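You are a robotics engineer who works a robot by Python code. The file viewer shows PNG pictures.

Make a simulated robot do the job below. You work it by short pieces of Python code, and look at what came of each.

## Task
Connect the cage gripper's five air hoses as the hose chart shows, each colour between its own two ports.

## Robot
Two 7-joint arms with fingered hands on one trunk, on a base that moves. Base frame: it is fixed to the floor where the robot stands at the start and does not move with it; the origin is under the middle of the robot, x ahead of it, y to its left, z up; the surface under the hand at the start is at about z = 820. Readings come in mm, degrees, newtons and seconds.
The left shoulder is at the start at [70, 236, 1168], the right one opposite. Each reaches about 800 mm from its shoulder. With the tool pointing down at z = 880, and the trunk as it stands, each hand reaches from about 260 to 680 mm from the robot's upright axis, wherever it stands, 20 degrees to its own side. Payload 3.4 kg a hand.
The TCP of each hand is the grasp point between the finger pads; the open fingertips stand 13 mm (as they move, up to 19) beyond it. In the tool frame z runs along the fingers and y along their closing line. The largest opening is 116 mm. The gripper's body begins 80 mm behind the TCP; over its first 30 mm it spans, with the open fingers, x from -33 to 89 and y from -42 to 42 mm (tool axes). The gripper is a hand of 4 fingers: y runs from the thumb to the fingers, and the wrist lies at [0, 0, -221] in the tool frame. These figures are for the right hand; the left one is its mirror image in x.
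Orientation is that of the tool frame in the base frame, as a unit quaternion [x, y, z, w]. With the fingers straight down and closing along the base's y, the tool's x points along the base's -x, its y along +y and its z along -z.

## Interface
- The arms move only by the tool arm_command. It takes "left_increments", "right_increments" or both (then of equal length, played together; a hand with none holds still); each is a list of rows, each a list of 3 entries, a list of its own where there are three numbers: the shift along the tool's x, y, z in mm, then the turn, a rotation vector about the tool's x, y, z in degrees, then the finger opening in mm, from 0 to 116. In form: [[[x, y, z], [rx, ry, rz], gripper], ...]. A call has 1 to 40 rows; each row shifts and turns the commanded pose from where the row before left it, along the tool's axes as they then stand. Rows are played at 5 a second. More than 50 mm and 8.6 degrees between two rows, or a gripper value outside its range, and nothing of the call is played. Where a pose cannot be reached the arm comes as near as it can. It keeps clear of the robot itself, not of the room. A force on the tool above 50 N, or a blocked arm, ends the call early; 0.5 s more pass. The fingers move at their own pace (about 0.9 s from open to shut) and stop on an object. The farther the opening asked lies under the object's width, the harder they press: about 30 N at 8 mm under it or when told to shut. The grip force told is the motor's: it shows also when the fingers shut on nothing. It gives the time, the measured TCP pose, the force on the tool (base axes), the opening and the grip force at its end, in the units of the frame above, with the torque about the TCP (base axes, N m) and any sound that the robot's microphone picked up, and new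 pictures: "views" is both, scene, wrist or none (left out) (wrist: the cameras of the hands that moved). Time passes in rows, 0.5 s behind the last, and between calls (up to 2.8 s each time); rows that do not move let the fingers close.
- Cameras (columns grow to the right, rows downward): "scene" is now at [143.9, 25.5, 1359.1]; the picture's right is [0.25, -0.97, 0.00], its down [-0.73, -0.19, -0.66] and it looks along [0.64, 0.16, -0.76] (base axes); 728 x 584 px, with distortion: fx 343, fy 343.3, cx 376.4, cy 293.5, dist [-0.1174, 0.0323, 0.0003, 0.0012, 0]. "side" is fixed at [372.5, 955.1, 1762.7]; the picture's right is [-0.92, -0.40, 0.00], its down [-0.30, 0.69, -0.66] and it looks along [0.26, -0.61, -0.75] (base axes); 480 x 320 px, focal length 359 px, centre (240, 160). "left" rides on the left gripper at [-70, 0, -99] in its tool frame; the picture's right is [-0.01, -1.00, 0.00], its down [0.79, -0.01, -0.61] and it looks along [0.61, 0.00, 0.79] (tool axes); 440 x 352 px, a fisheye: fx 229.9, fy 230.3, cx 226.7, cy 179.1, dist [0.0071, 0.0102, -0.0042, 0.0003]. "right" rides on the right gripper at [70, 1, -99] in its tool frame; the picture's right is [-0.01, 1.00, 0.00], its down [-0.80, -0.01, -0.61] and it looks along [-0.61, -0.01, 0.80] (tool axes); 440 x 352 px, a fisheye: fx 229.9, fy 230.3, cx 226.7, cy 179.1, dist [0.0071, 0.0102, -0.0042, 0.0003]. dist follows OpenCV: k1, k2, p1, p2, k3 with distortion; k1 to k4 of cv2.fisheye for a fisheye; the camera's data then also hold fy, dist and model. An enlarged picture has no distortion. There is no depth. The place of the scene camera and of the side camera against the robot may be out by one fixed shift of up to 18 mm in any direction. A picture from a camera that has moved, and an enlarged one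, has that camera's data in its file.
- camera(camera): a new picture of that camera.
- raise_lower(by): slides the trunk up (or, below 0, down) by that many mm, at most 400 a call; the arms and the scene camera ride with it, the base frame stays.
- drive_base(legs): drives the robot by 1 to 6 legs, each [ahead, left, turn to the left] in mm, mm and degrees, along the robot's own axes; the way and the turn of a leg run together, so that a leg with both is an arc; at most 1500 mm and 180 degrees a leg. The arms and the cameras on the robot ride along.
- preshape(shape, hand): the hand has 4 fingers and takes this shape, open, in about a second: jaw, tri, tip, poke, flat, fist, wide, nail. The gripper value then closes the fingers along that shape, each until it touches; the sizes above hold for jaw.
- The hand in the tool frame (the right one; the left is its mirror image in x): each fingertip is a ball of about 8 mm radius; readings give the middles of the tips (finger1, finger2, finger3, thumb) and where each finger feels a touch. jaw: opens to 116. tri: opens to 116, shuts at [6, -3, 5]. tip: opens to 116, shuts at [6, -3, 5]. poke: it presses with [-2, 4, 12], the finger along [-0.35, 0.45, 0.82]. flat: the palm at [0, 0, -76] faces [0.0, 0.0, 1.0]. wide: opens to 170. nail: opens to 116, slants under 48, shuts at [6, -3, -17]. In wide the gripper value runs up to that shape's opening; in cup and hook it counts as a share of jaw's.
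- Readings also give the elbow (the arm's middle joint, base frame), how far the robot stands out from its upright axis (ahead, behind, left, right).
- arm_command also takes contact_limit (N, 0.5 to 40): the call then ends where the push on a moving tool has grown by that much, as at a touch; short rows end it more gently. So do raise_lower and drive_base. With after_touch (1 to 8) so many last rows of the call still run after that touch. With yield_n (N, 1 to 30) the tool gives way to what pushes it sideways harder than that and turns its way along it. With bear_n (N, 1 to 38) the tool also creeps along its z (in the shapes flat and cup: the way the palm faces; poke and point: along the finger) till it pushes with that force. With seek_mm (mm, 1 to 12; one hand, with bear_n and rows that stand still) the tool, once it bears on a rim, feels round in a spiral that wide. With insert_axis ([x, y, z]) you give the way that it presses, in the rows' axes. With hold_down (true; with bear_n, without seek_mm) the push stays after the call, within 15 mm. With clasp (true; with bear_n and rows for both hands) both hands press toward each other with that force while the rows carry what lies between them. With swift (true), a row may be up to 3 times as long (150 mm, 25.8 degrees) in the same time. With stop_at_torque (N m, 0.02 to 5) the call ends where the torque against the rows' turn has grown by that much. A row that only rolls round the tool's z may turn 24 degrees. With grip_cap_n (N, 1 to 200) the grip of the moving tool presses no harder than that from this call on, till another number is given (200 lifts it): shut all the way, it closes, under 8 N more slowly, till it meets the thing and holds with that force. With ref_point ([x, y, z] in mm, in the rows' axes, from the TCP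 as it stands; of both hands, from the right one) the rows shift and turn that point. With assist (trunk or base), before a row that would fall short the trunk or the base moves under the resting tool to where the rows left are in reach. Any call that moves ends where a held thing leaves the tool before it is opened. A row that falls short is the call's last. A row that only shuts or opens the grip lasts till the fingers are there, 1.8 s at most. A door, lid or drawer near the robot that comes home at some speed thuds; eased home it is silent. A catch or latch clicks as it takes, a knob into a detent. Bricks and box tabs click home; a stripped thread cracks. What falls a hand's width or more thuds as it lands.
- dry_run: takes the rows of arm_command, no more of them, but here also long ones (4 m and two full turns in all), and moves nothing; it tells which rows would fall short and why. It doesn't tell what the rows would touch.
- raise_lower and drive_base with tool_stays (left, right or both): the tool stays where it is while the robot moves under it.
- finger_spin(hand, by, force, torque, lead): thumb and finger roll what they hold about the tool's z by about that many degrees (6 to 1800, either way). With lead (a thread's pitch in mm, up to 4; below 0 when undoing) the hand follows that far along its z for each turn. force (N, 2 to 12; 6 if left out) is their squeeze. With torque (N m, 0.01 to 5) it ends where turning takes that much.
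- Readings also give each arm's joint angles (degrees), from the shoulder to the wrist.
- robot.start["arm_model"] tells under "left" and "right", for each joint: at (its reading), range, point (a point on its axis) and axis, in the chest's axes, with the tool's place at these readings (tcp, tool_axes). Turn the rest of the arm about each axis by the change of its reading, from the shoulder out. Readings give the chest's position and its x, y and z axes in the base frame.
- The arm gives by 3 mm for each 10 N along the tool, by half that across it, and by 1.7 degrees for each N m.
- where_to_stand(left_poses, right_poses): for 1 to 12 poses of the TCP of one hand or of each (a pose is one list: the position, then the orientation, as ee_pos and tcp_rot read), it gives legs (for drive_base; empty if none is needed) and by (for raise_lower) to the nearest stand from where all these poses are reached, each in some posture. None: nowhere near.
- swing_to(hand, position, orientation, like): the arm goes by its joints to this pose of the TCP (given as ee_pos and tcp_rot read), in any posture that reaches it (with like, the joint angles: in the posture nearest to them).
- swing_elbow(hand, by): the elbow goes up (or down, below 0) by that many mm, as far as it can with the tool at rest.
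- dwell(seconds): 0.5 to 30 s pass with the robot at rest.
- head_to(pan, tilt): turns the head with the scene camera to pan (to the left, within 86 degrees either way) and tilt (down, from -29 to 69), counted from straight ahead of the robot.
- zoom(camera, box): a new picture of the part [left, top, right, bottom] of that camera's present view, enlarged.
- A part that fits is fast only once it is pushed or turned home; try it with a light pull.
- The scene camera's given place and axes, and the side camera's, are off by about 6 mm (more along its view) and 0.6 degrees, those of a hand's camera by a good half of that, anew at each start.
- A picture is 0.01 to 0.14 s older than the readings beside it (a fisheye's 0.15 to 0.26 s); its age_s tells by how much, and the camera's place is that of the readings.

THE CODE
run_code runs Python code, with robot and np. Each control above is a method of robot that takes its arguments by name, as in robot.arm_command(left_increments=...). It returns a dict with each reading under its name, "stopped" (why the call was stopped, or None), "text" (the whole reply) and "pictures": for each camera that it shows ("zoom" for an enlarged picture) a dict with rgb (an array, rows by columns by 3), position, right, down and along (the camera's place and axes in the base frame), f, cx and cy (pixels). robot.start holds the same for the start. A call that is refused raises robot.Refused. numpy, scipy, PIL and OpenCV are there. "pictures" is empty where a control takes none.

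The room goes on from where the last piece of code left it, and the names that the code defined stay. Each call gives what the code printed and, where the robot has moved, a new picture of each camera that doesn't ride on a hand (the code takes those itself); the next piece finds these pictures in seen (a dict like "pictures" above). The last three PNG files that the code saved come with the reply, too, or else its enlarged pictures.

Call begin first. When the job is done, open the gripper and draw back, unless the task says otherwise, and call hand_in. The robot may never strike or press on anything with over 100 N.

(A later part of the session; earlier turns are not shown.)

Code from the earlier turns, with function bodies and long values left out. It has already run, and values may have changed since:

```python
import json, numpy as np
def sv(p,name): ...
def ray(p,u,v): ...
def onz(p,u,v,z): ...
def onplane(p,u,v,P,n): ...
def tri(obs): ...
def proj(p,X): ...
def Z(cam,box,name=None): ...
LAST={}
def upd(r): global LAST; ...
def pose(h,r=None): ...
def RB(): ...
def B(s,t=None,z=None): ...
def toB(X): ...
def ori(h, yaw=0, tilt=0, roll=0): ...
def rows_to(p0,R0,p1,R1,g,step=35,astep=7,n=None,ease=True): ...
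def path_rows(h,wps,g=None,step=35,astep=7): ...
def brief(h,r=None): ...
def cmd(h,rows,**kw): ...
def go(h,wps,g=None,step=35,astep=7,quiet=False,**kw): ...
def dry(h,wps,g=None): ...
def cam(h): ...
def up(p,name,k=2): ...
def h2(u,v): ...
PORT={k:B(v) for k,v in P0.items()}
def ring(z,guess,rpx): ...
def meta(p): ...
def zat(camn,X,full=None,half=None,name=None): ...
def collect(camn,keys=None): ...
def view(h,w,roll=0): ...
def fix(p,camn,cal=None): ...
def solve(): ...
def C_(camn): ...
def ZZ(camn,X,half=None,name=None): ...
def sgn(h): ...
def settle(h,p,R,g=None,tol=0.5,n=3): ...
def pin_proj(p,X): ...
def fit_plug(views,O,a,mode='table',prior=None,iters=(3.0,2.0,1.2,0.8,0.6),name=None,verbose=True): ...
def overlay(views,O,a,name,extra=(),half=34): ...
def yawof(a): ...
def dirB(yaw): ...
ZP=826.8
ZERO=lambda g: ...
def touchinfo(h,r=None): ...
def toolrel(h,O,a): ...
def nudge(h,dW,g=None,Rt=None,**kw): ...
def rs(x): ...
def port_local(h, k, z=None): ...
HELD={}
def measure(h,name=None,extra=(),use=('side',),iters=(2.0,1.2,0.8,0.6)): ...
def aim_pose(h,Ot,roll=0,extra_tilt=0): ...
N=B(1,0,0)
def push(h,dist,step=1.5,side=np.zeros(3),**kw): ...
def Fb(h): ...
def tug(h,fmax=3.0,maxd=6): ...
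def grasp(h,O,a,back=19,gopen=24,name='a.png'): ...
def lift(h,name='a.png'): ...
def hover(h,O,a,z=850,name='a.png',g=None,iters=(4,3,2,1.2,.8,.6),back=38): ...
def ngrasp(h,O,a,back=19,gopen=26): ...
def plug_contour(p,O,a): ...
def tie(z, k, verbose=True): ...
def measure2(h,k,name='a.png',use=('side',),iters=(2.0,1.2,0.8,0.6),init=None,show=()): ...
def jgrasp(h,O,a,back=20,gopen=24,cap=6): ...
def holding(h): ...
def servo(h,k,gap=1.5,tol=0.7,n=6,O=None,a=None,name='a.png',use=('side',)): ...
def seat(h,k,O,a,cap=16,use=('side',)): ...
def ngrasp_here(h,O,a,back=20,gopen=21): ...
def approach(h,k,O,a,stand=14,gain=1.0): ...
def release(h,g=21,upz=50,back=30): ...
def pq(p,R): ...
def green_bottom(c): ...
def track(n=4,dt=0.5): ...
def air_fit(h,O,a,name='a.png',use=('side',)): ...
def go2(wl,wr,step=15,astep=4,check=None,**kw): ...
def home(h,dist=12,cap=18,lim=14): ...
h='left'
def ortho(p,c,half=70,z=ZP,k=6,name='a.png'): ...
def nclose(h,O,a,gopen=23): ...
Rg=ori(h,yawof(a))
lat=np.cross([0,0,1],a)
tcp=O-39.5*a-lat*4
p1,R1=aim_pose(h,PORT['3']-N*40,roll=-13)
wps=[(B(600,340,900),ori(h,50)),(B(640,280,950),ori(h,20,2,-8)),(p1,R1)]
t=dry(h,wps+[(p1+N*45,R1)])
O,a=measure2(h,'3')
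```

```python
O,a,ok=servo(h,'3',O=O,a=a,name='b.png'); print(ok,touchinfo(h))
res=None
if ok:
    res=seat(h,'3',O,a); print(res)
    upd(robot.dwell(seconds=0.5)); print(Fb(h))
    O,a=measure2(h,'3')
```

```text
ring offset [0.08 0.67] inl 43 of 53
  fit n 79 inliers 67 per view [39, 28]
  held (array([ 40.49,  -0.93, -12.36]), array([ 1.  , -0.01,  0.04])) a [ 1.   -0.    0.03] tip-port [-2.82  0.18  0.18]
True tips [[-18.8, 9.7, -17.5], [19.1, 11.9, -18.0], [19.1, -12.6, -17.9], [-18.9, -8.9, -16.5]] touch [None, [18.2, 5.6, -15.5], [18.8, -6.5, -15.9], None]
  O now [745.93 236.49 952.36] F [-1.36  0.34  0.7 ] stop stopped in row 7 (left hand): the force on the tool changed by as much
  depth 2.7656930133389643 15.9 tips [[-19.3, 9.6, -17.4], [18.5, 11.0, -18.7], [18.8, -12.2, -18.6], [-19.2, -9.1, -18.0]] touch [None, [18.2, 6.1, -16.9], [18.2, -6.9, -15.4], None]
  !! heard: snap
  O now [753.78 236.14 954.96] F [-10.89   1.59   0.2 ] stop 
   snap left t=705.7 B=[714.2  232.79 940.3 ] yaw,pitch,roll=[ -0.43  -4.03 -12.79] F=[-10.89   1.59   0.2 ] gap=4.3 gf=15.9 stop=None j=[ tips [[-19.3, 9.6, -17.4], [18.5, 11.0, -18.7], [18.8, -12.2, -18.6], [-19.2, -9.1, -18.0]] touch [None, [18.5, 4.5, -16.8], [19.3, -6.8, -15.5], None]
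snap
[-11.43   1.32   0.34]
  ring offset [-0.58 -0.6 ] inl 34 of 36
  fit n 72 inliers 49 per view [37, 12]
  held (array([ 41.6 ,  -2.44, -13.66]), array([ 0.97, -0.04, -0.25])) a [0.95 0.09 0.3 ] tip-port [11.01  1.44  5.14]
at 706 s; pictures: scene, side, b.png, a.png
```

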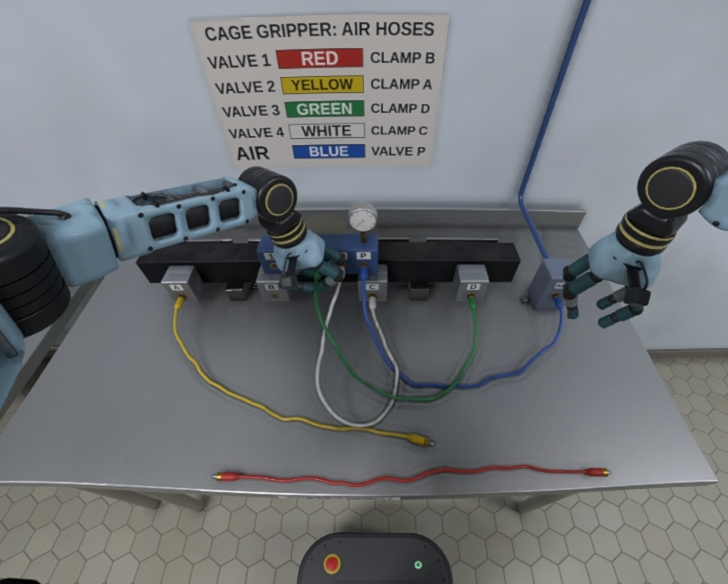

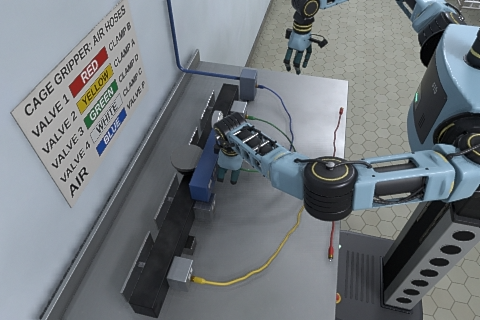

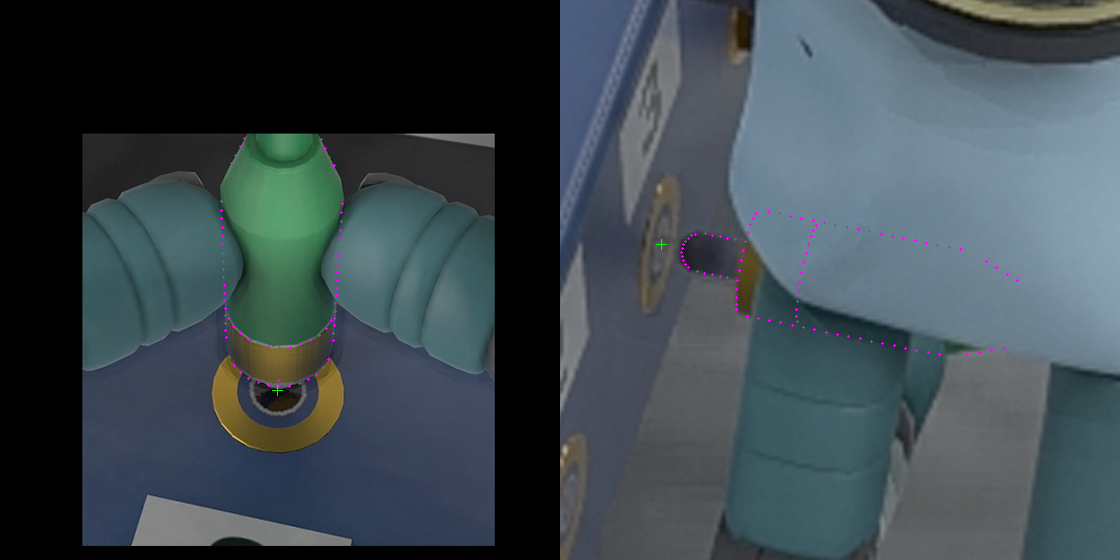

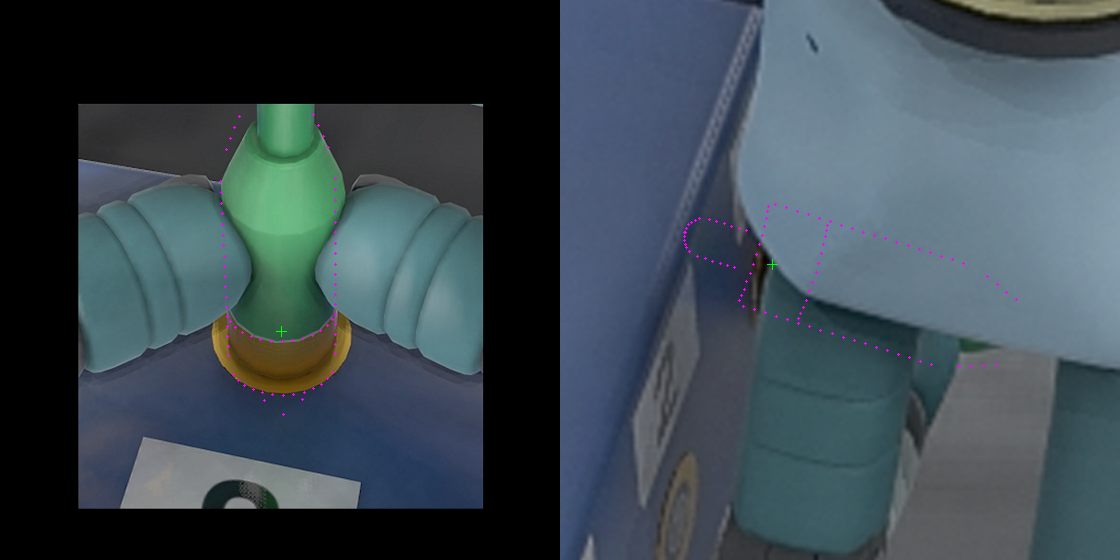

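```python
h='left'
tug(h,fmax=2.0,maxd=9)
release(h)
cmd(h,[ZERO(26)],grip_cap_n=200)
brief(h)
S=C_('scene'); up(S,'a.png')
```

```text
tug [(1.0, -11.1, 714.3), (2.0, -9.1, 714.1), (3.0, -5.7, 713.9), (4.0, -3.9, 713.7), (4.5, -1.9, 713.7), (5.0, 1.0, 713.5), (5.5, 1.4, 713.4), (6.0, 2.7, 713.3)]
   tips [[-19.7, 18.5, -17.3], [19.1, 19.0, -17.2], [18.7, -19.7, -17.0], [-18.2, -18.6, -16.7]] touch None
left t=717.8 B=[666.95 245.9  987.7 ] yaw,pitch,roll=[ -0.57  -3.82 -12.76] F=[0.51 0.01 0.  ] gap=21.0 gf=0.1 stop=None j=[93.3, 38.9, -102.5, 91.5, 97.4, -67.0, -39.8] el=[ 446.23  512.37 1259.3 ]
at 718 s; pictures: scene, side, a.png
```

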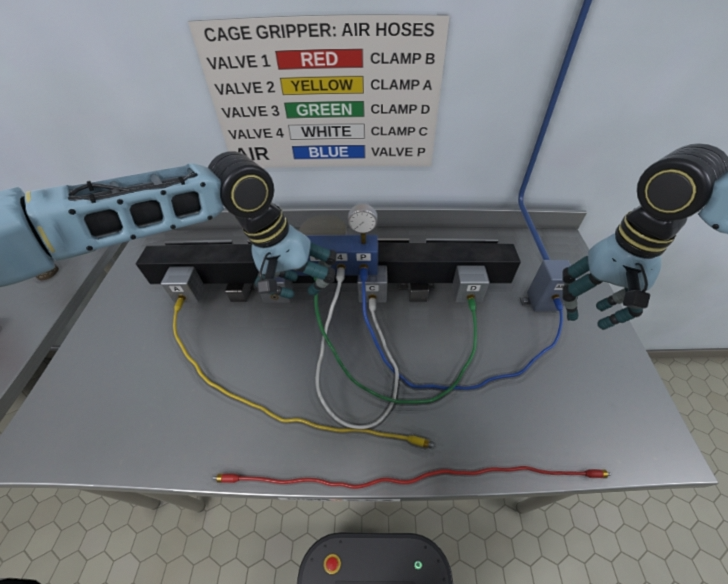

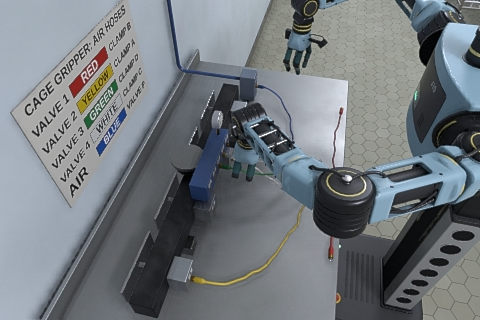

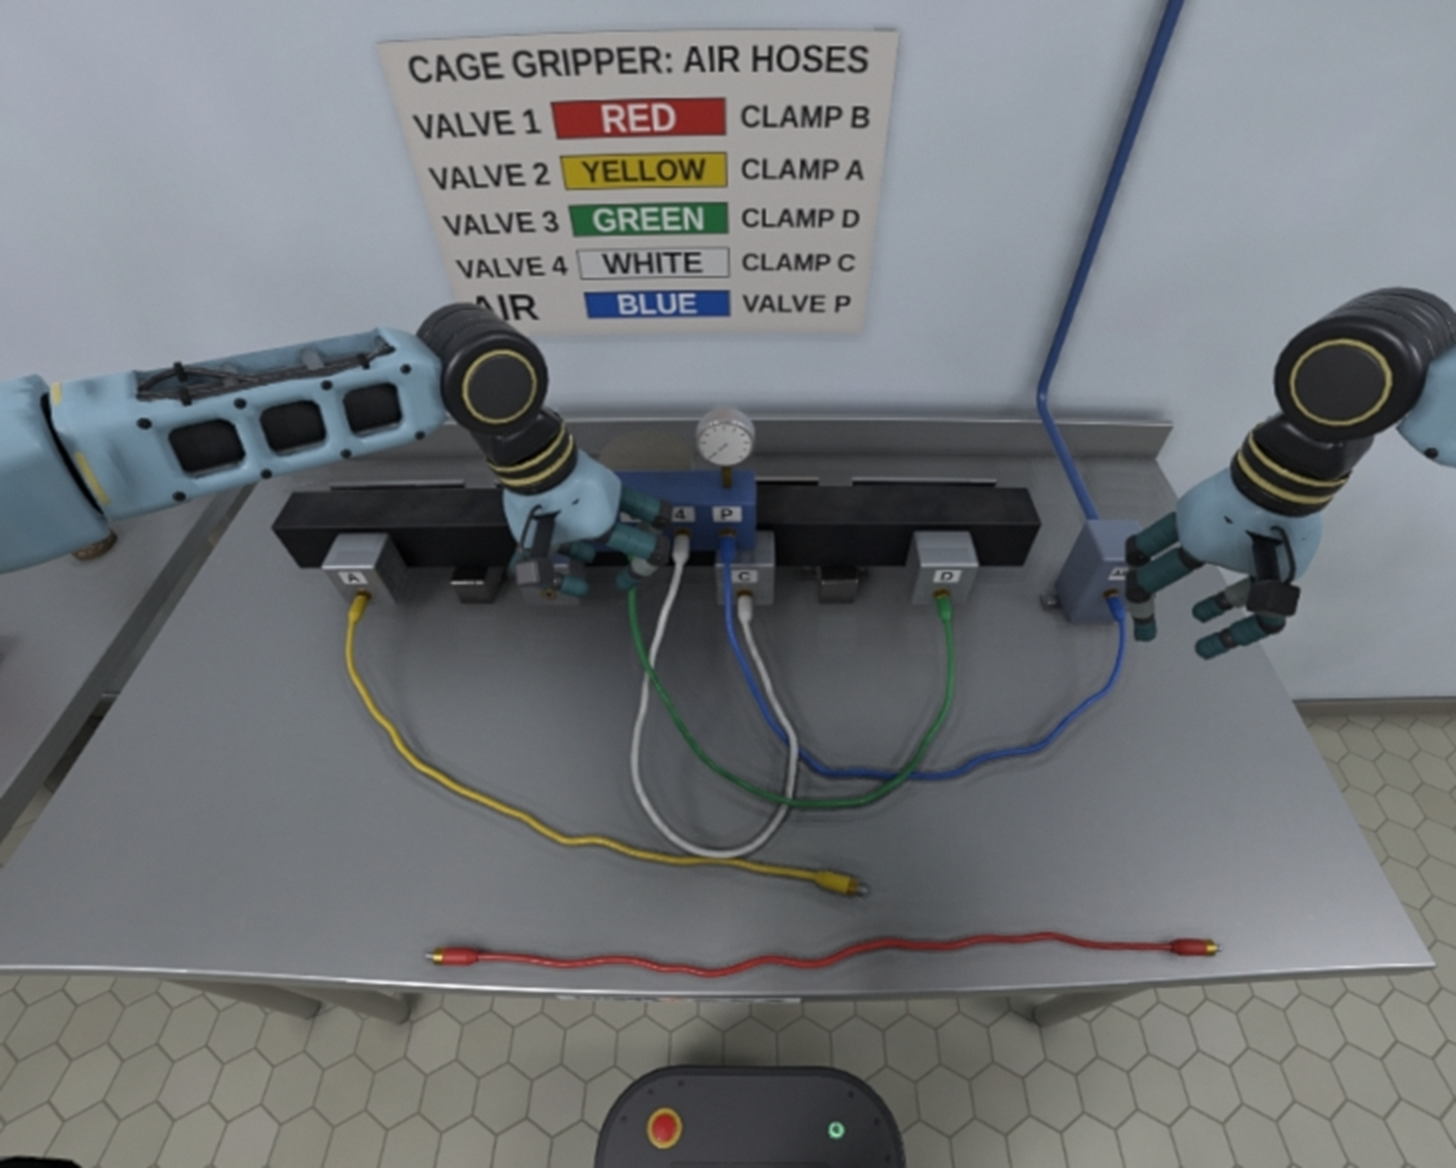

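```python
for nm,(r,t) in dict(redL=((478,957),(426,957)),redR=((1170,947),(1222,947)),yel=((815,878),(868,889))).items():
    rr=onz(S,*h2(*r),ZP); tt=onz(S,*h2(*t),ZP)
    print(nm,toB(rr).round(1),toB(tt).round(1),yawof((tt-rr)/np.linalg.norm(tt-rr)))
for k in PORT: print(k,toB(PORT[k]).round(1))
print(HELD)
```

```text
redL [396.6 353.6 826.8] [394.8 397.8 826.8] 92.29852462503955
redR [ 396.8 -223.1  826.8] [ 394.2 -269.1  826.8] -93.16254582621052
yel [464.4  73.2 826.8] [454.4  28.2 826.8] -102.64552375672008
A [742.3 549.2 874.7]
B [742.4 341.7 874.4]
C [742.5 133.7 873.8]
D [742.4 -74.9 873.4]
AIR [ 742.1 -263.1  873.4]
1 [752.5 325.7 954.3]
2 [752.4 281.8 954.2]
3 [752.5 237.8 954.2]
4 [752.5 193.8 954. ]
P [752.6 149.7 954. ]
{'right': (array([-41.43,  -0.36,   5.45]), array([-0.99, -0.01, -0.16])), 'left': (array([ 41.6 ,  -2.44, -13.66]), array([ 0.97, -0.04, -0.25]))}
at 718 s; pictures: none, as the robot has not moved
```

```python
upd(robot.preshape(shape='nail',hand='right')); cmd('right',[ZERO(26)]*2,grip_cap_n=200)
aR=dirB(-93); OR=B(394.2,-269.1,ZP)-9*aR
aL=dirB(92); OL=B(394.8,397.8,ZP)-9*aL
h='right'
tcp=OR-aR*38; tcp[2]=930
print(dry(h,[(tcp,ori(h,-93))]))
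h='left'
tcpl=OL-aL*38; tcpl[2]=930
wl=[(B(560,300,1000),ori(h,30)),(tcpl,ori(h,92))]
print(dry(h,wl))
```

```text
every row is in reach
right fingertips at the last pose, as now bent (base frame): [[443.0, -130.0, 950.0], [449.0, -167.0, 950.0], [413.0, -171.0, 950.0], [408.0, -134.0, 950.0]]
left hand would fall short: row 5 (row 5: joint 4 at its end (1 is at the shoulder); short by 40.0 mm and 13.0 degrees; the last pose is in reach with the trunk moved by 50.0 mm; with assist the robot looks for a place from which the rows are in reach)
left fingertips at the last pose, as now bent (base frame): [[355.0, 399.0, 947.0], [347.0, 436.0, 947.0], [306.0, 428.0, 947.0], [314.0, 391.0, 947.0]]
at 721 s; pictures: scene, side
```

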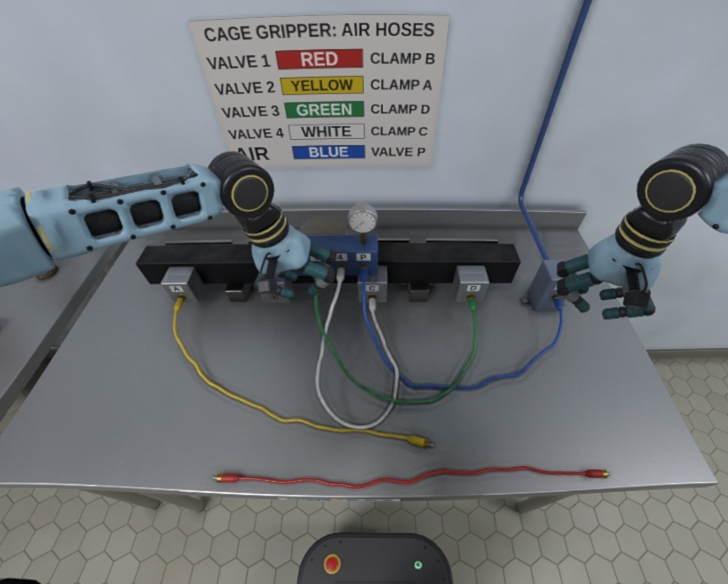

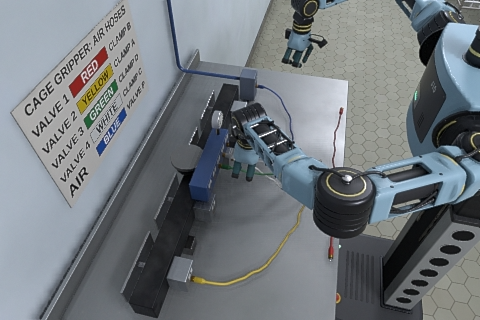

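```python
r=upd(robot.drive_base(legs=[[-70,60,0]])); print(r['stopped']); print(brief('left')); print(brief('right'))
h='right'
tcp=OR-aR*38; tcp[2]=900
print(dry(h,[(tcp,ori(h,-93))]))
h='left'
tcpl=OL-aL*38; tcpl[2]=900
wl=[(B(500,340,990),ori(h,40)),(tcpl,ori(h,92))]
print(dry(h,wl))
print([k for k in r.keys()])
```

```text
None
left t=723.5 B=[596.14 303.82 989.7 ] yaw,pitch,roll=[ -0.68  -3.84 -12.65] F=[-0.06  0.21 -0.7 ] gap=25.2 gf=0.0 stop=None j=[93.3, 38.9, -102.5, 91.5, 97.5, -67.1, -39.8] el=[ 374.43  572.09 1259.  ]
right t=723.5 B=[ 519.08 -139.33 1031.9 ] yaw,pitch,roll=[-19.99  -0.11   0.01] F=[-0.18 -0.48 -0.8 ] gap=25.2 gf=0.1 stop=None j=[117.4, 67.9, -121.8, 107.4, 97.7, -81.1, -34.5] el=[ 255.65 -290.83 1298.  ]
every row is in reach
right fingertips at the last pose, as now bent (base frame): [[447.0, -129.0, 917.0], [452.0, -167.0, 917.0], [410.0, -172.0, 917.0], [405.0, -134.0, 917.0]]
every row is in reach
left fingertips at the last pose, as now bent (base frame): [[355.0, 400.0, 916.0], [347.0, 437.0, 916.0], [306.0, 429.0, 916.0], [314.0, 391.0, 916.0]]
['stopped', 'text', 'time', 'left_ee_pos', 'left_tcp_rot', 'left_wrist_force', 'left_torque', 'left_finger_gap', 'left_grasp_force', 'left_shape', 'left_fingertips', 'left_joint angles', 'left_elbow', 'right_ee_pos', 'right_tcp_rot', 'right_wrist_force', 'right_torque', 'right_finger_gap', 'right_grasp_force', 'right_shape', 'right_fingertips', 'right_joint angles', 'right_elbow', 'trunk travel left (down, up)', 'robot x, y, heading', 'stands out', 'chest position', 'chest axes', 'head pan, tilt', 'pictures']
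at 724 s; pictures: scene, side
```

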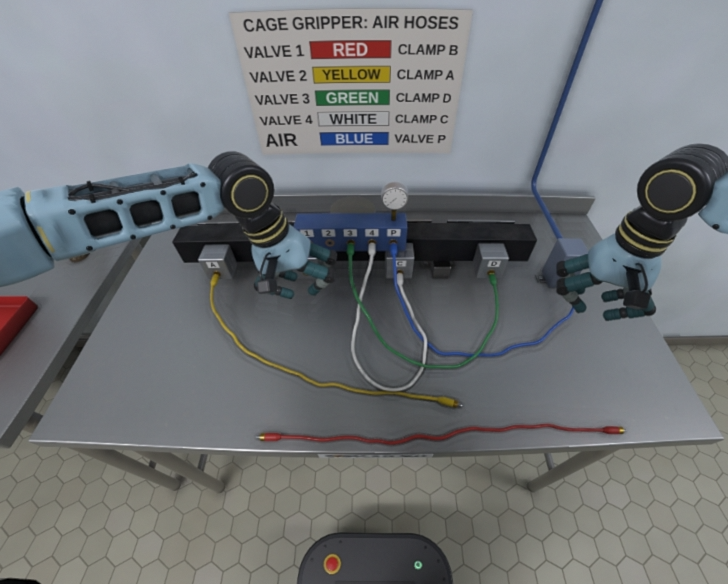

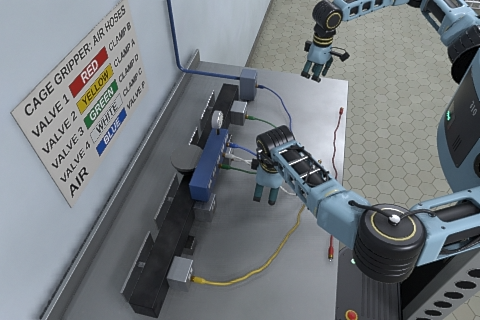

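```python
go('right',[(tcp,ori('right',-93))],g=26,step=30)
go('left',wl,g=26,step=30)
OR,aR=hover('right',OR,aR,z=860,name='a.png',iters=(6,5,4,3,2,1.2,.8,.6))
OL,aL=hover('left',OL,aL,z=860,name='b.png',iters=(6,5,4,3,2,1.2,.8,.6))
```

```text
right t=726.3 B=[ 397.05 -222.1   899.7 ] yaw,pitch,roll=[-93.08  -0.07  -0.25] F=[-0.11  0.53  0.2 ] gap=25.2 gf=0.0 stop=None j=[103.6, 96.8, -128.5, 120.0, 75.3, -69.4, 28.8] el=[ 130.16 -318.9  1238.2 ]
left t=730.0 B=[397.63 352.34 900.8 ] yaw,pitch,roll=[92.29  0.09 -0.07] F=[-0.64 -0.19 -0.6 ] gap=25.2 gf=0.0 stop=None j=[89.7, 52.9, -117.5, 131.1, 70.6, -69.5, 84.8] el=[ 329.18  631.04 1236.5 ]
right t=731.0 B=[ 396.13 -222.14  860.4 ] yaw,pitch,roll=[-92.92  -0.16  -0.01] F=[-0.21  0.54 -0.1 ] gap=25.2 gf=0.1 stop=None j=[100.8, 92.4, -133.0, 116.2, 73.8, -61.6, 30.6] el=[ 150.31 -320.38 1234.2 ]
  fit n 71 inliers 57 per view [57]
  plug [ 395.88 -256.87  826.8 ] -93.70223374593698
left t=732.5 B=[395.93 350.2  859.  ] yaw,pitch,roll=[91.81 -0.09  0.07] F=[-0.51  0.6   0.  ] gap=25.2 gf=0.1 stop=None j=[84.1, 49.7, -119.6, 126.6, 64.8, -65.8, 85.8] el=[ 336.65  616.84 1215.4 ]
  fit n 72 inliers 69 per view [69]
  plug [396.06 387.26 826.8 ] 91.85770527911588
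at 733 s; pictures: scene, side, a.png, b.png
```

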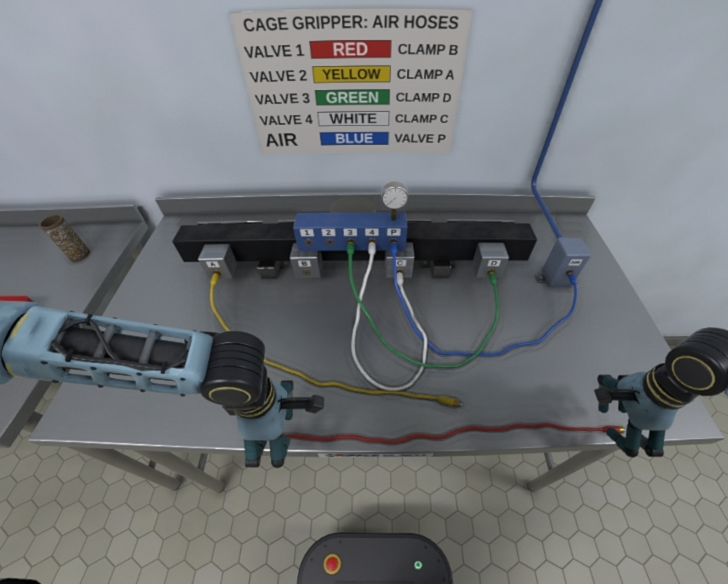

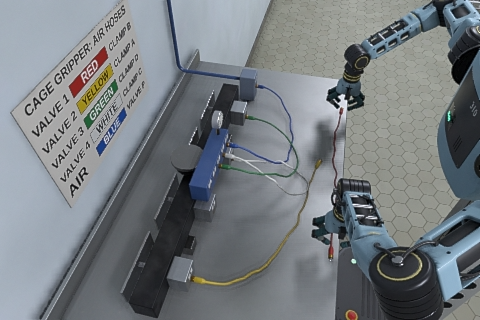

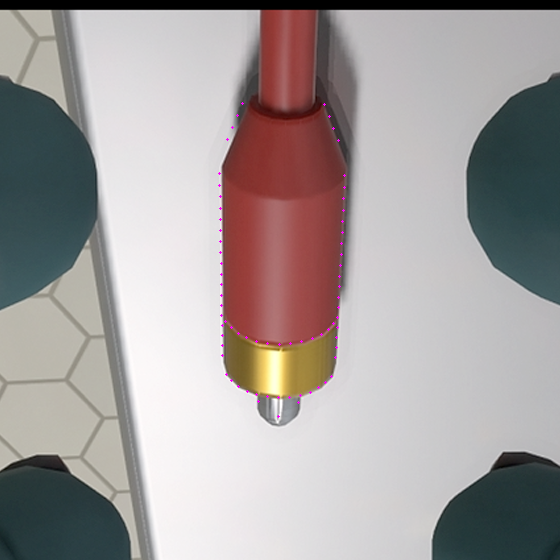

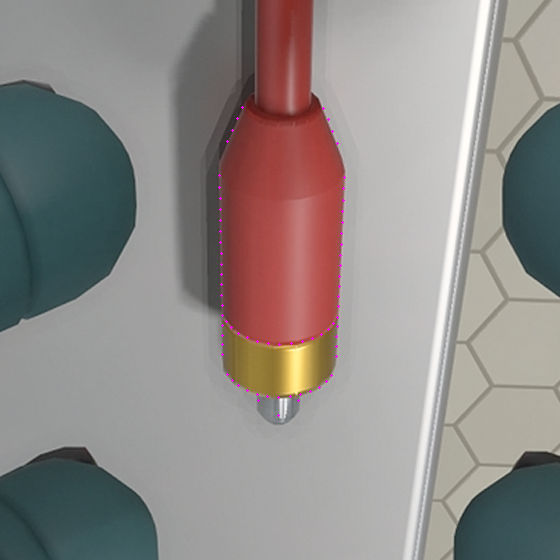

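```python
h='right'
OR,aR=ngrasp(h,OR,aR,back=20,gopen=22)
up(C_(h),'a.png')
```

```text
fit n 70 inliers 67 per view [67]
  rel [-39.89   0.74  -8.3 ] [-1.  0.  0.]
  right t=736.7 B=[ 396.54 -218.66  811.8 ] yaw,pitch,roll=[-94.05   0.     0.  ] F=[-0.14  0.14  0.42] gap=22.1 gf=0.0 stop=No
   tips [[19.5, 18.1, -18.2], [-19.8, 19.5, -18.1], [-19.0, -19.1, -17.2], [19.0, -19.1, -18.3]] touch [[19.0, 16.7, -7.4], [-18.4, 17.0, -7.9], [-18.1, -16.5, -7.5], [18.6, -17.7, -7.7]]
   6.0 tips [[19.4, 9.1, -17.3], [-19.5, 13.0, -18.0], [-18.6, -12.2, -17.3], [18.6, -7.4, -16.4]] touch [None, [-18.0, 7.5, -16.5], [-19.0, -6.9, -16.8], None]
  right t=739.4 B=[ 396.55 -218.56  811.8 ] yaw,pitch,roll=[-94.05  -0.08  -0.09] F=[0.09 0.42 1.85] gap=2.7 gf=6.7 stop=None j
   tips [[19.4, 9.1, -17.3], [-19.5, 13.0, -18.0], [-18.6, -12.2, -17.3], [18.6, -7.4, -16.4]] touch [None, [-18.0, 7.1, -16.5], [-18.8, -7.4, -16.7], None]
at 739 s; pictures: scene, side, a.png
```

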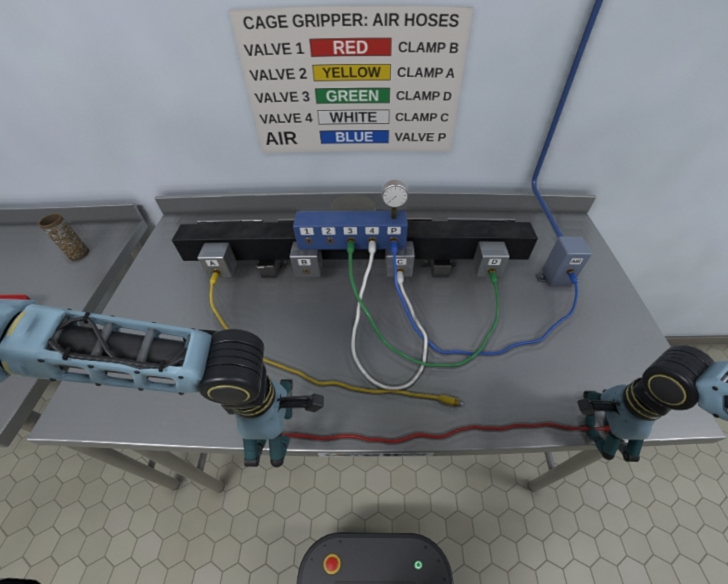

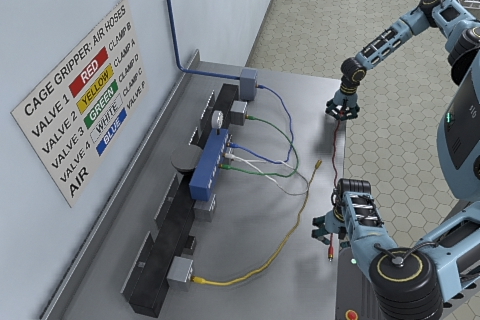

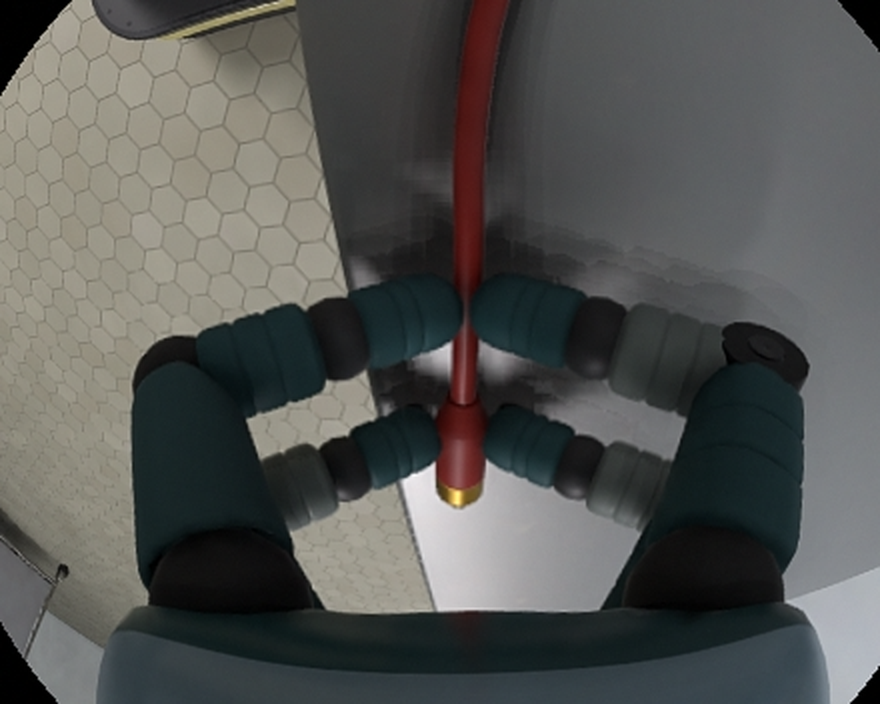

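```python
lift('right','b.png')
print(HELD['right'],brief('right'))
Z('side',[310,80,370,140],'c.png')
```

```text
  lifted 6.2 tips [[19.4, 9.1, -17.3], [-19.5, 13.0, -18.0], [-18.6, -12.2, -17.3], [18.6, -7.4, -16.4]] touch [None, [-17.9, 5.9, -17.0], [-19.3, -6.1, -16.9], None]
  fit n 51 inliers 50 per view [50]
  held (array([-40.21,  -1.09, -12.83]), array([-1.  , -0.02,  0.04])) O [ 393.99 -259.54  848.03] a [-0.09 -0.99 -0.04]
(array([-40.21,  -1.09, -12.83]), array([-1.  , -0.02,  0.04])) right t=741.2 B=[ 397.91 -219.51  835.2 ] yaw,pitch,roll=[-94.05   0.     0.  ] F=[ 0.07 -0.02  0.19] gap=2.6 gf=6.2 stop=None j=[96.4, 88.4, -133.2, 113.8, 73.3, -56.6, 33.7] el=[ 166.01 -315.91 1231.3 ]
at 741 s; pictures: scene, side, b.png, c.png
```

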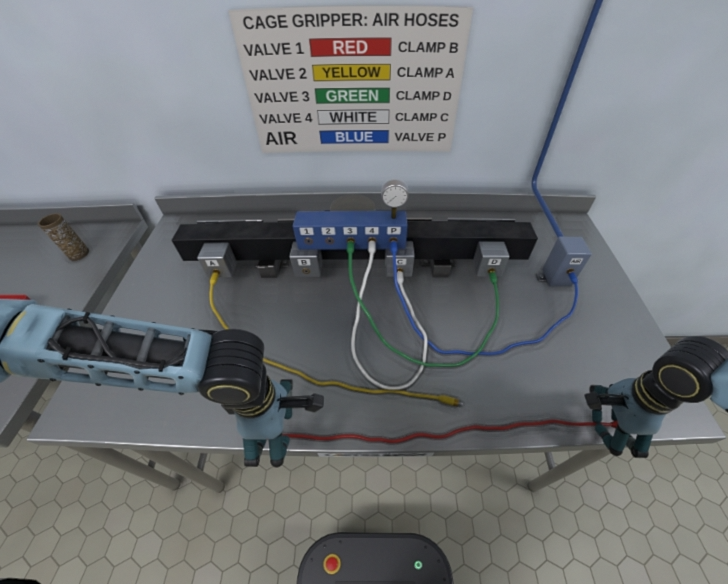

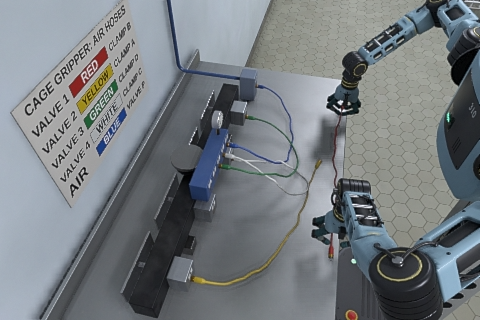

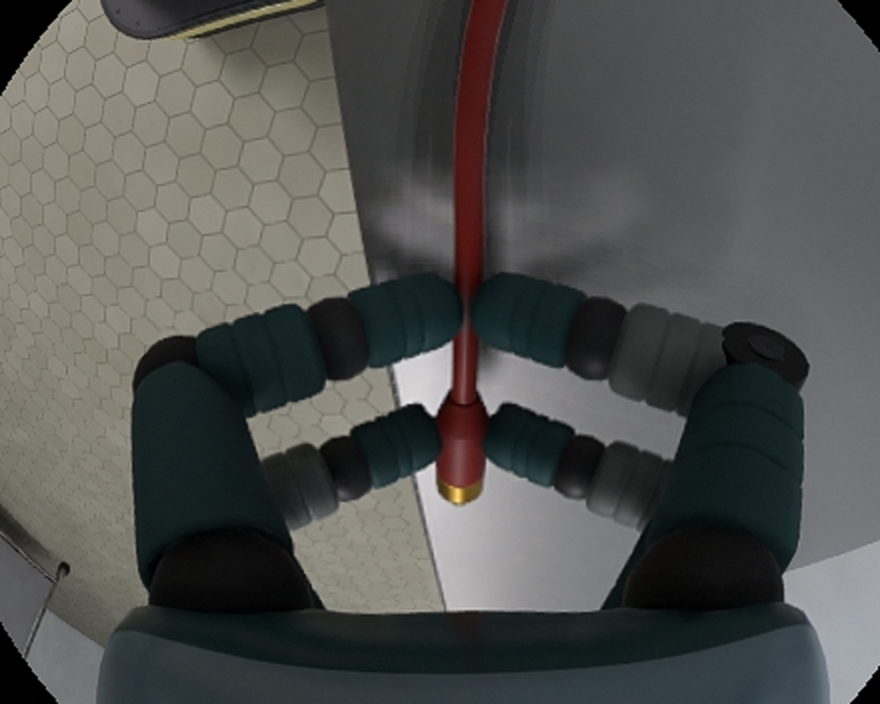

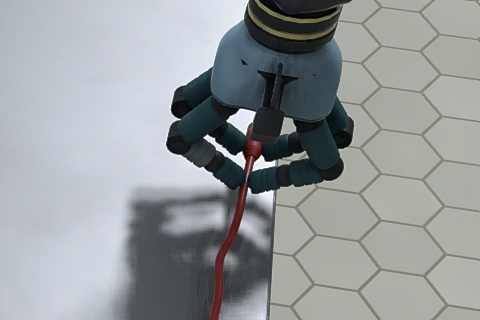

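```python
h='left'
OL,aL=fit_plug([ZZ(h,OL-12*aL,48)],OL,aL,iters=(4,3,2,1.2,.8,.6)); print(toB(OL),yawof(aL))
OL,aL=ngrasp(h,OL,aL,back=20,gopen=22)
lift(h,'b.png')
print(HELD[h],brief(h)); print(holding('left'),holding('right'))
```

```text
fit n 72 inliers 67 per view [67]
[395.89 385.49 826.79] 91.90773109017472
  fit n 69 inliers 63 per view [63]
  rel [37.41  0.7  -9.49] [1.   0.01 0.  ]
  left t=744.6 B=[397.03 347.17 811.6 ] yaw,pitch,roll=[91.81  0.    0.  ] F=[ 0.13 -0.06 -0.11] gap=22.3 gf=0.1 stop=None j=[7
   tips [[-19.0, 19.4, -18.4], [18.8, 19.0, -18.1], [19.9, -18.8, -18.3], [-18.9, -19.1, -17.6]] touch [None, None, [19.1, -17.4, -8.2], [-21.7, -17.1, -7.8]]
   6.4 tips [[-19.2, 8.8, -17.1], [18.6, 12.9, -18.3], [19.5, -12.1, -17.2], [-18.6, -7.9, -17.7]] touch [[-19.0, 6.2, -8.0], [19.2, 7.2, -17.4], [18.5, -6.4, -17.1], [-24.0, -5.3, -7.8]]
  left t=747.4 B=[396.95 347.28 811.6 ] yaw,pitch,roll=[91.81  0.    0.  ] F=[-0.03  1.41  4.22] gap=3.4 gf=6.0 stop=None j=[78
   tips [[-19.2, 8.8, -17.1], [18.6, 12.9, -18.3], [19.0, -11.9, -18.7], [-18.6, -7.9, -17.7]] touch [[-18.0, 5.9, -7.5], [19.3, 6.9, -17.1], [19.4, -6.6, -17.0], [-22.8, -5.2, -8.1]]
  lifted 5.7 tips [[-19.2, 8.8, -17.1], [18.6, 12.9, -18.3], [19.9, -11.6, -16.5], [-18.6, -7.9, -17.7]] touch [None, [18.7, 6.8, -16.7], [18.8, -7.5, -16.8], None]
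  fit n 52 inliers 51 per view [51]
  held (array([ 39.62,   0.23, -13.8 ]), array([ 1.  , -0.  ,  0.03])) O [395.99 386.07 849.1 ] a [-0.03  1.   -0.03]
(array([ 39.62,   0.23, -13.8 ]), array([ 1.  , -0.  ,  0.03])) left t=749.0 B=[397.01 346.46 835.3 ] yaw,pitch,roll=[91.81  0.    0.  ] F=[-0.17  0.3  -0.31] gap=3.3 gf=5.7 stop=None j=[80.7, 47.9, -119.6, 123.4, 62.4, -64.2, 86.0] el=[ 342.3   611.39 1202.2 ]
True True
at 749 s; pictures: scene, side, b.png
```

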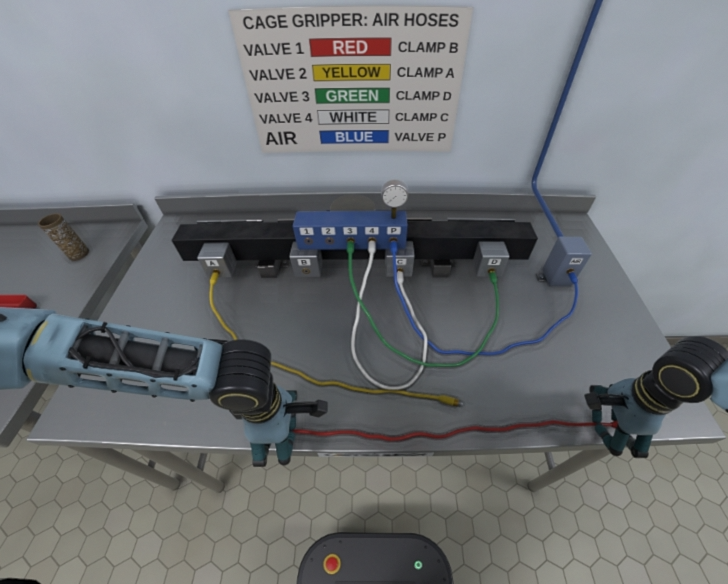

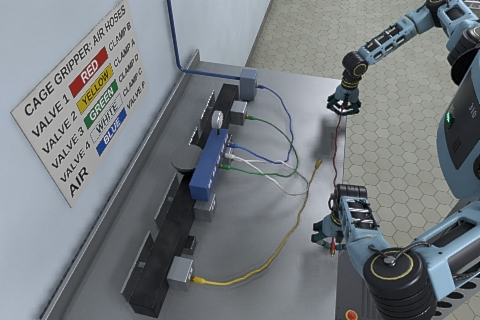

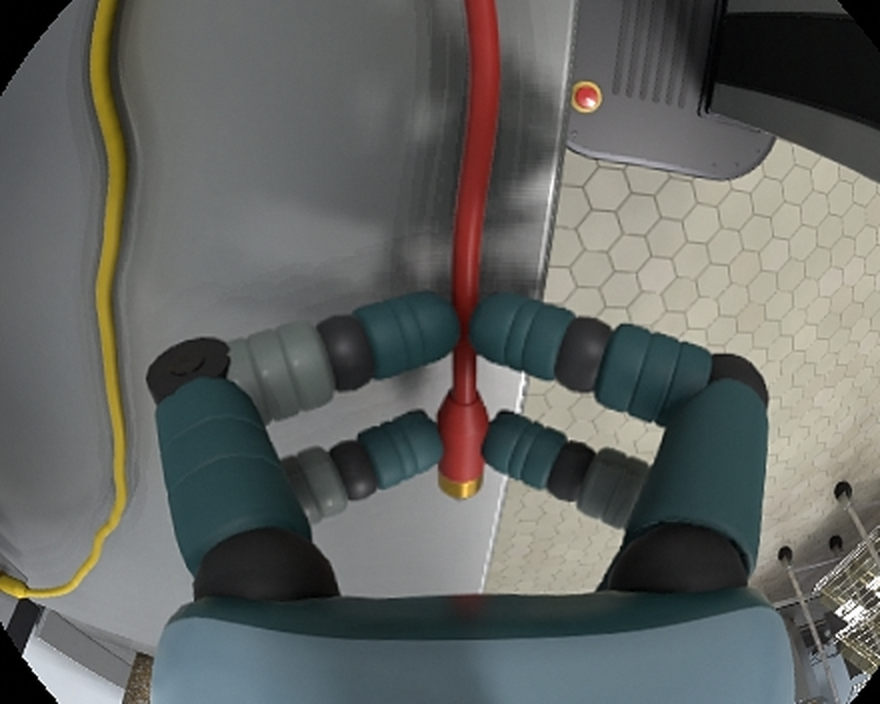

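```python
go2([(B(405,342,880),ori('left',91)),(B(420,338,960),ori('left',88))],[(B(405,-212,880),ori('right',-92)),(B(420,-205,960),ori('right',-88))],step=12,check=600)
print(holding('left'),holding('right'),touchinfo('left'),touchinfo('right'))
print(LAST['robot x, y, heading'],toB(np.array(list(LAST['robot x, y, heading'][:2])+[0])))
```

```text
span 516
  span 505
left t=751.8 B=[419.61 339.27 959.3 ] yaw,pitch,roll=[88.46  0.01 -0.16] F=[-0.12 -0.08 -0.8 ] gap=3.3 gf=5.7 stop=None j=[95.2, 51.9, -109.1, 130.4, 82.4, -76.4, 77.8] el=[ 337.16  623.86 1257.2 ]
right t=751.8 B=[ 419.66 -204.82  959.2 ] yaw,pitch,roll=[-88.03   0.31   0.19] F=[-0.48  0.18  0.3 ] gap=2.6 gf=6.2 stop=None j=[105.4, 95.1, -117.6, 122.5, 82.3, -80.2, 25.7] el=[ 138.16 -319.58 1237.9 ]
True True tips [[-19.2, 8.8, -17.1], [18.6, 12.9, -18.3], [19.9, -11.6, -16.5], [-18.6, -7.9, -17.7]] touch [None, [19.0, 7.1, -17.0], [18.3, -7.3, -17.2], None] tips [[19.4, 9.1, -17.3], [-19.5, 13.0, -18.0], [-18.6, -12.2, -17.3], [18.6, -7.4, -16.4]] touch [None, [-17.4, 6.8, -16.9], [-18.7, -6.4, -15.5], None]
[36.3, 200.7, 9.5] [ 70.23 191.48   0.  ]
at 752 s; pictures: scene, side
```

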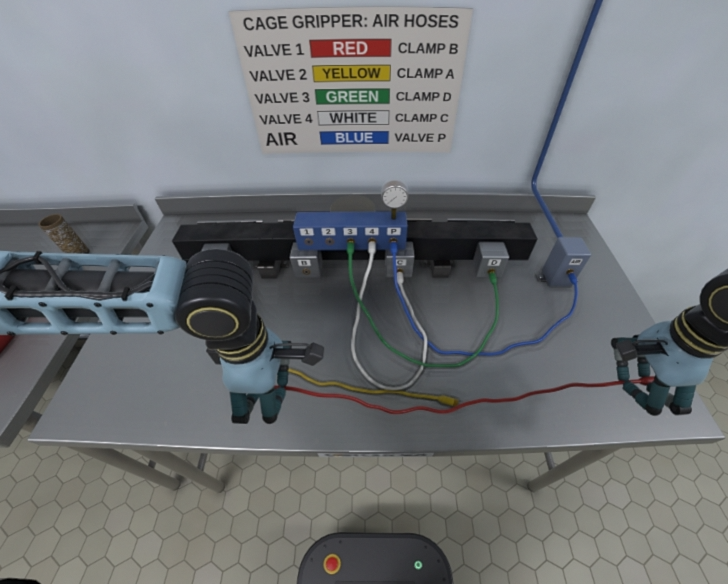

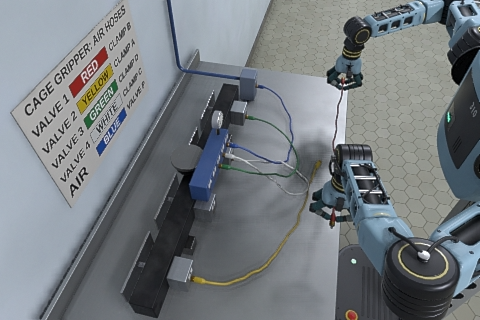

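```python
r=upd(robot.drive_base(legs=[[20,125,0],[90,0,0]])); print(r['stopped'],r.get('heard')); print(brief('left')); print(brief('right'))
print(holding('left'),holding('right'),toB(np.array(list(LAST['robot x, y, heading'][:2])+[0])),LAST['robot x, y, heading'])
p1,R1=aim_pose('right',PORT['B']-N*45); print(toB(p1))
wl=[(B(510,580,950),ori('left',85)),(B(480,660,940),ori('left',75)),(B(465,680,930),ori('left',65)),(B(460,680,910),ori('left',60))]
wr=[(B(530,60,975),ori('right',-80)),(B(560,210,985),ori('right',-50)),(B(610,325,950),ori('right',-15)),(p1,R1)]
print(dry('left',wl)); print(dry('right',wr+[aim_pose('right',PORT['B'])]))
```

```text
None None
left t=757.6 B=[531.91 462.92 960.3 ] yaw,pitch,roll=[88.55  0.    0.  ] F=[ 0.15  0.28 -0.2 ] gap=3.2 gf=6.3 stop=None j=[95.2, 51.8, -109.1, 130.3, 82.4, -76.4, 77.9] el=[ 445.87  746.11 1257.2 ]
right t=757.6 B=[533.2  -81.09 959.4 ] yaw,pitch,roll=[-87.71   0.09  -0.07] F=[-0.26  0.86 -0.8 ] gap=2.6 gf=6.0 stop=None j=[105.3, 95.0, -117.6, 122.5, 82.2, -80.3, 25.7] el=[ 251.07 -195.43 1237.2 ]
True True [183.74 315.02   0.  ] [126.9, 341.9, 9.3]
[657.76 341.91 859.82]
every row is in reach
left fingertips at the last pose, as now bent (base frame): [[338.0, 727.0, 927.0], [355.0, 762.0, 928.0], [331.0, 770.0, 928.0], [322.0, 733.0, 927.0]]
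every row is in reach
right fingertips at the last pose, as now bent (base frame): [[612.0, 462.0, 876.0], [648.0, 474.0, 879.0], [653.0, 449.0, 879.0], [615.0, 447.0, 876.0]]
at 758 s; pictures: scene, side
```

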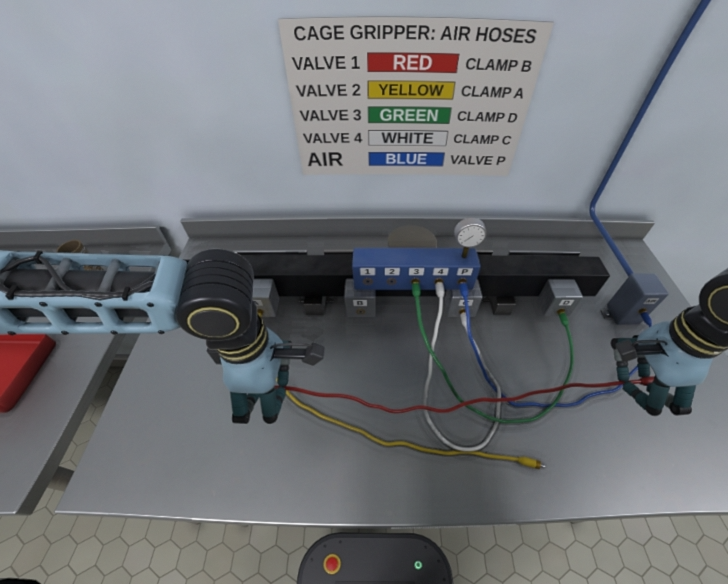

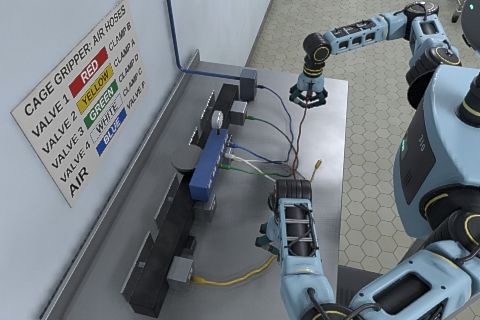

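```python
go2(wl[:2],wr[:2],step=14,astep=4,check=520)
print(holding('left'),holding('right'))
```

```text
span 483
  span 426
left t=764.1 B=[480.03 660.77 940.2 ] yaw,pitch,roll=[75.17 -0.01 -0.16] F=[-0.61  0.    0.1 ] gap=3.2 gf=5.8 stop=None j=[86.1, 101.3, -104.1, 138.5, 76.9, -77.5, 24.3] el=[ 230.31  824.9  1234.6 ]
right t=764.1 B=[559.62 210.2  986.5 ] yaw,pitch,roll=[-50.24  -0.03   0.25] F=[ 0.26 -0.25 -0.2 ] gap=2.8 gf=5.9 stop=None j=[102.9, 39.4, -109.0, 121.5, 92.7, -75.4, 39.8] el=[ 479.1   -75.21 1283.9 ]
True True
at 764 s; pictures: scene, side
```

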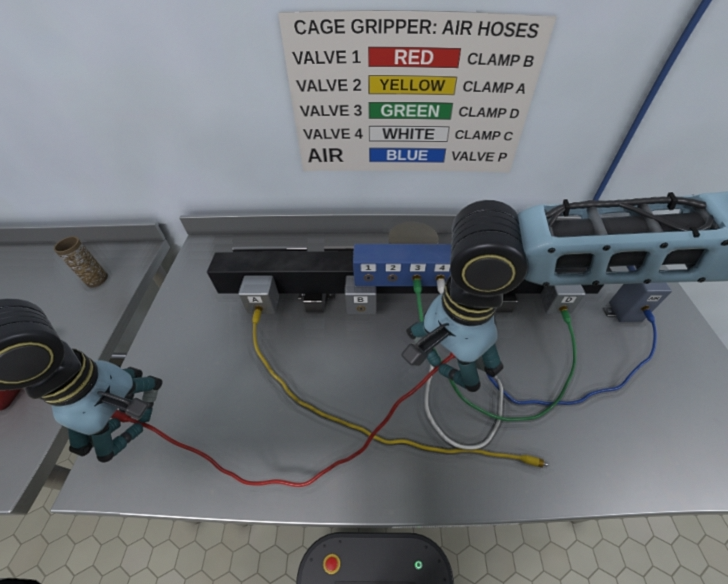

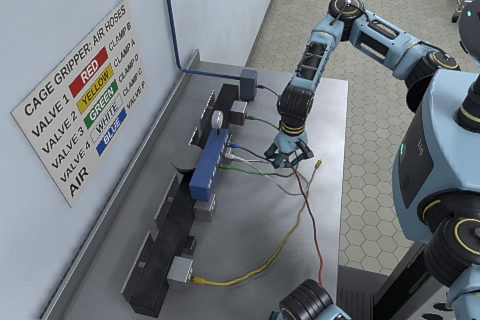

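```python
wl2=[(B(490,690,930),ori('left',65)),(B(500,690,905),ori('left',58))]
go2(wl2,[wr[2],(p1,R1)],step=12,astep=4,check=520)
upd(robot.dwell(seconds=0.6))
print(holding('left'),holding('right'))
h='right';k='B'
O,a=measure2(h,k,iters=(3,2,1.2,.8,.6))
```

```text
span 361
  span 367
left t=768.7 B=[500.58 687.84 905.3 ] yaw,pitch,roll=[58.19  0.32 -0.06] F=[ 0.06 -0.82 -0.4 ] gap=3.2 gf=6.0 stop=None j=[79.6, 97.0, -104.6, 128.6, 75.1, -69.9, 2.6] el=[ 250.54  826.25 1237.5 ]
right t=768.7 B=[655.77 343.07 858.4 ] yaw,pitch,roll=[ 1.48 -2.26 -0.46] F=[ 0.39 -0.07 -0.6 ] gap=2.9 gf=6.4 stop=None j=[83.2, 2.6, -112.3, 71.8, 87.7, -65.9, -20.4] el=[ 523.08   90.3  1201.2 ]
True True
  ring offset [-0.17 -1.35] inl 42 of 45
  fit n 92 inliers 60 per view [40, 20]
  held (array([-41.86,  -0.51,  -8.92]), array([-1.  , -0.03,  0.08])) a [ 1.   -0.01 -0.04] tip-port [-36.02   2.24  -4.38]
at 769 s; pictures: scene, side, a.png
```

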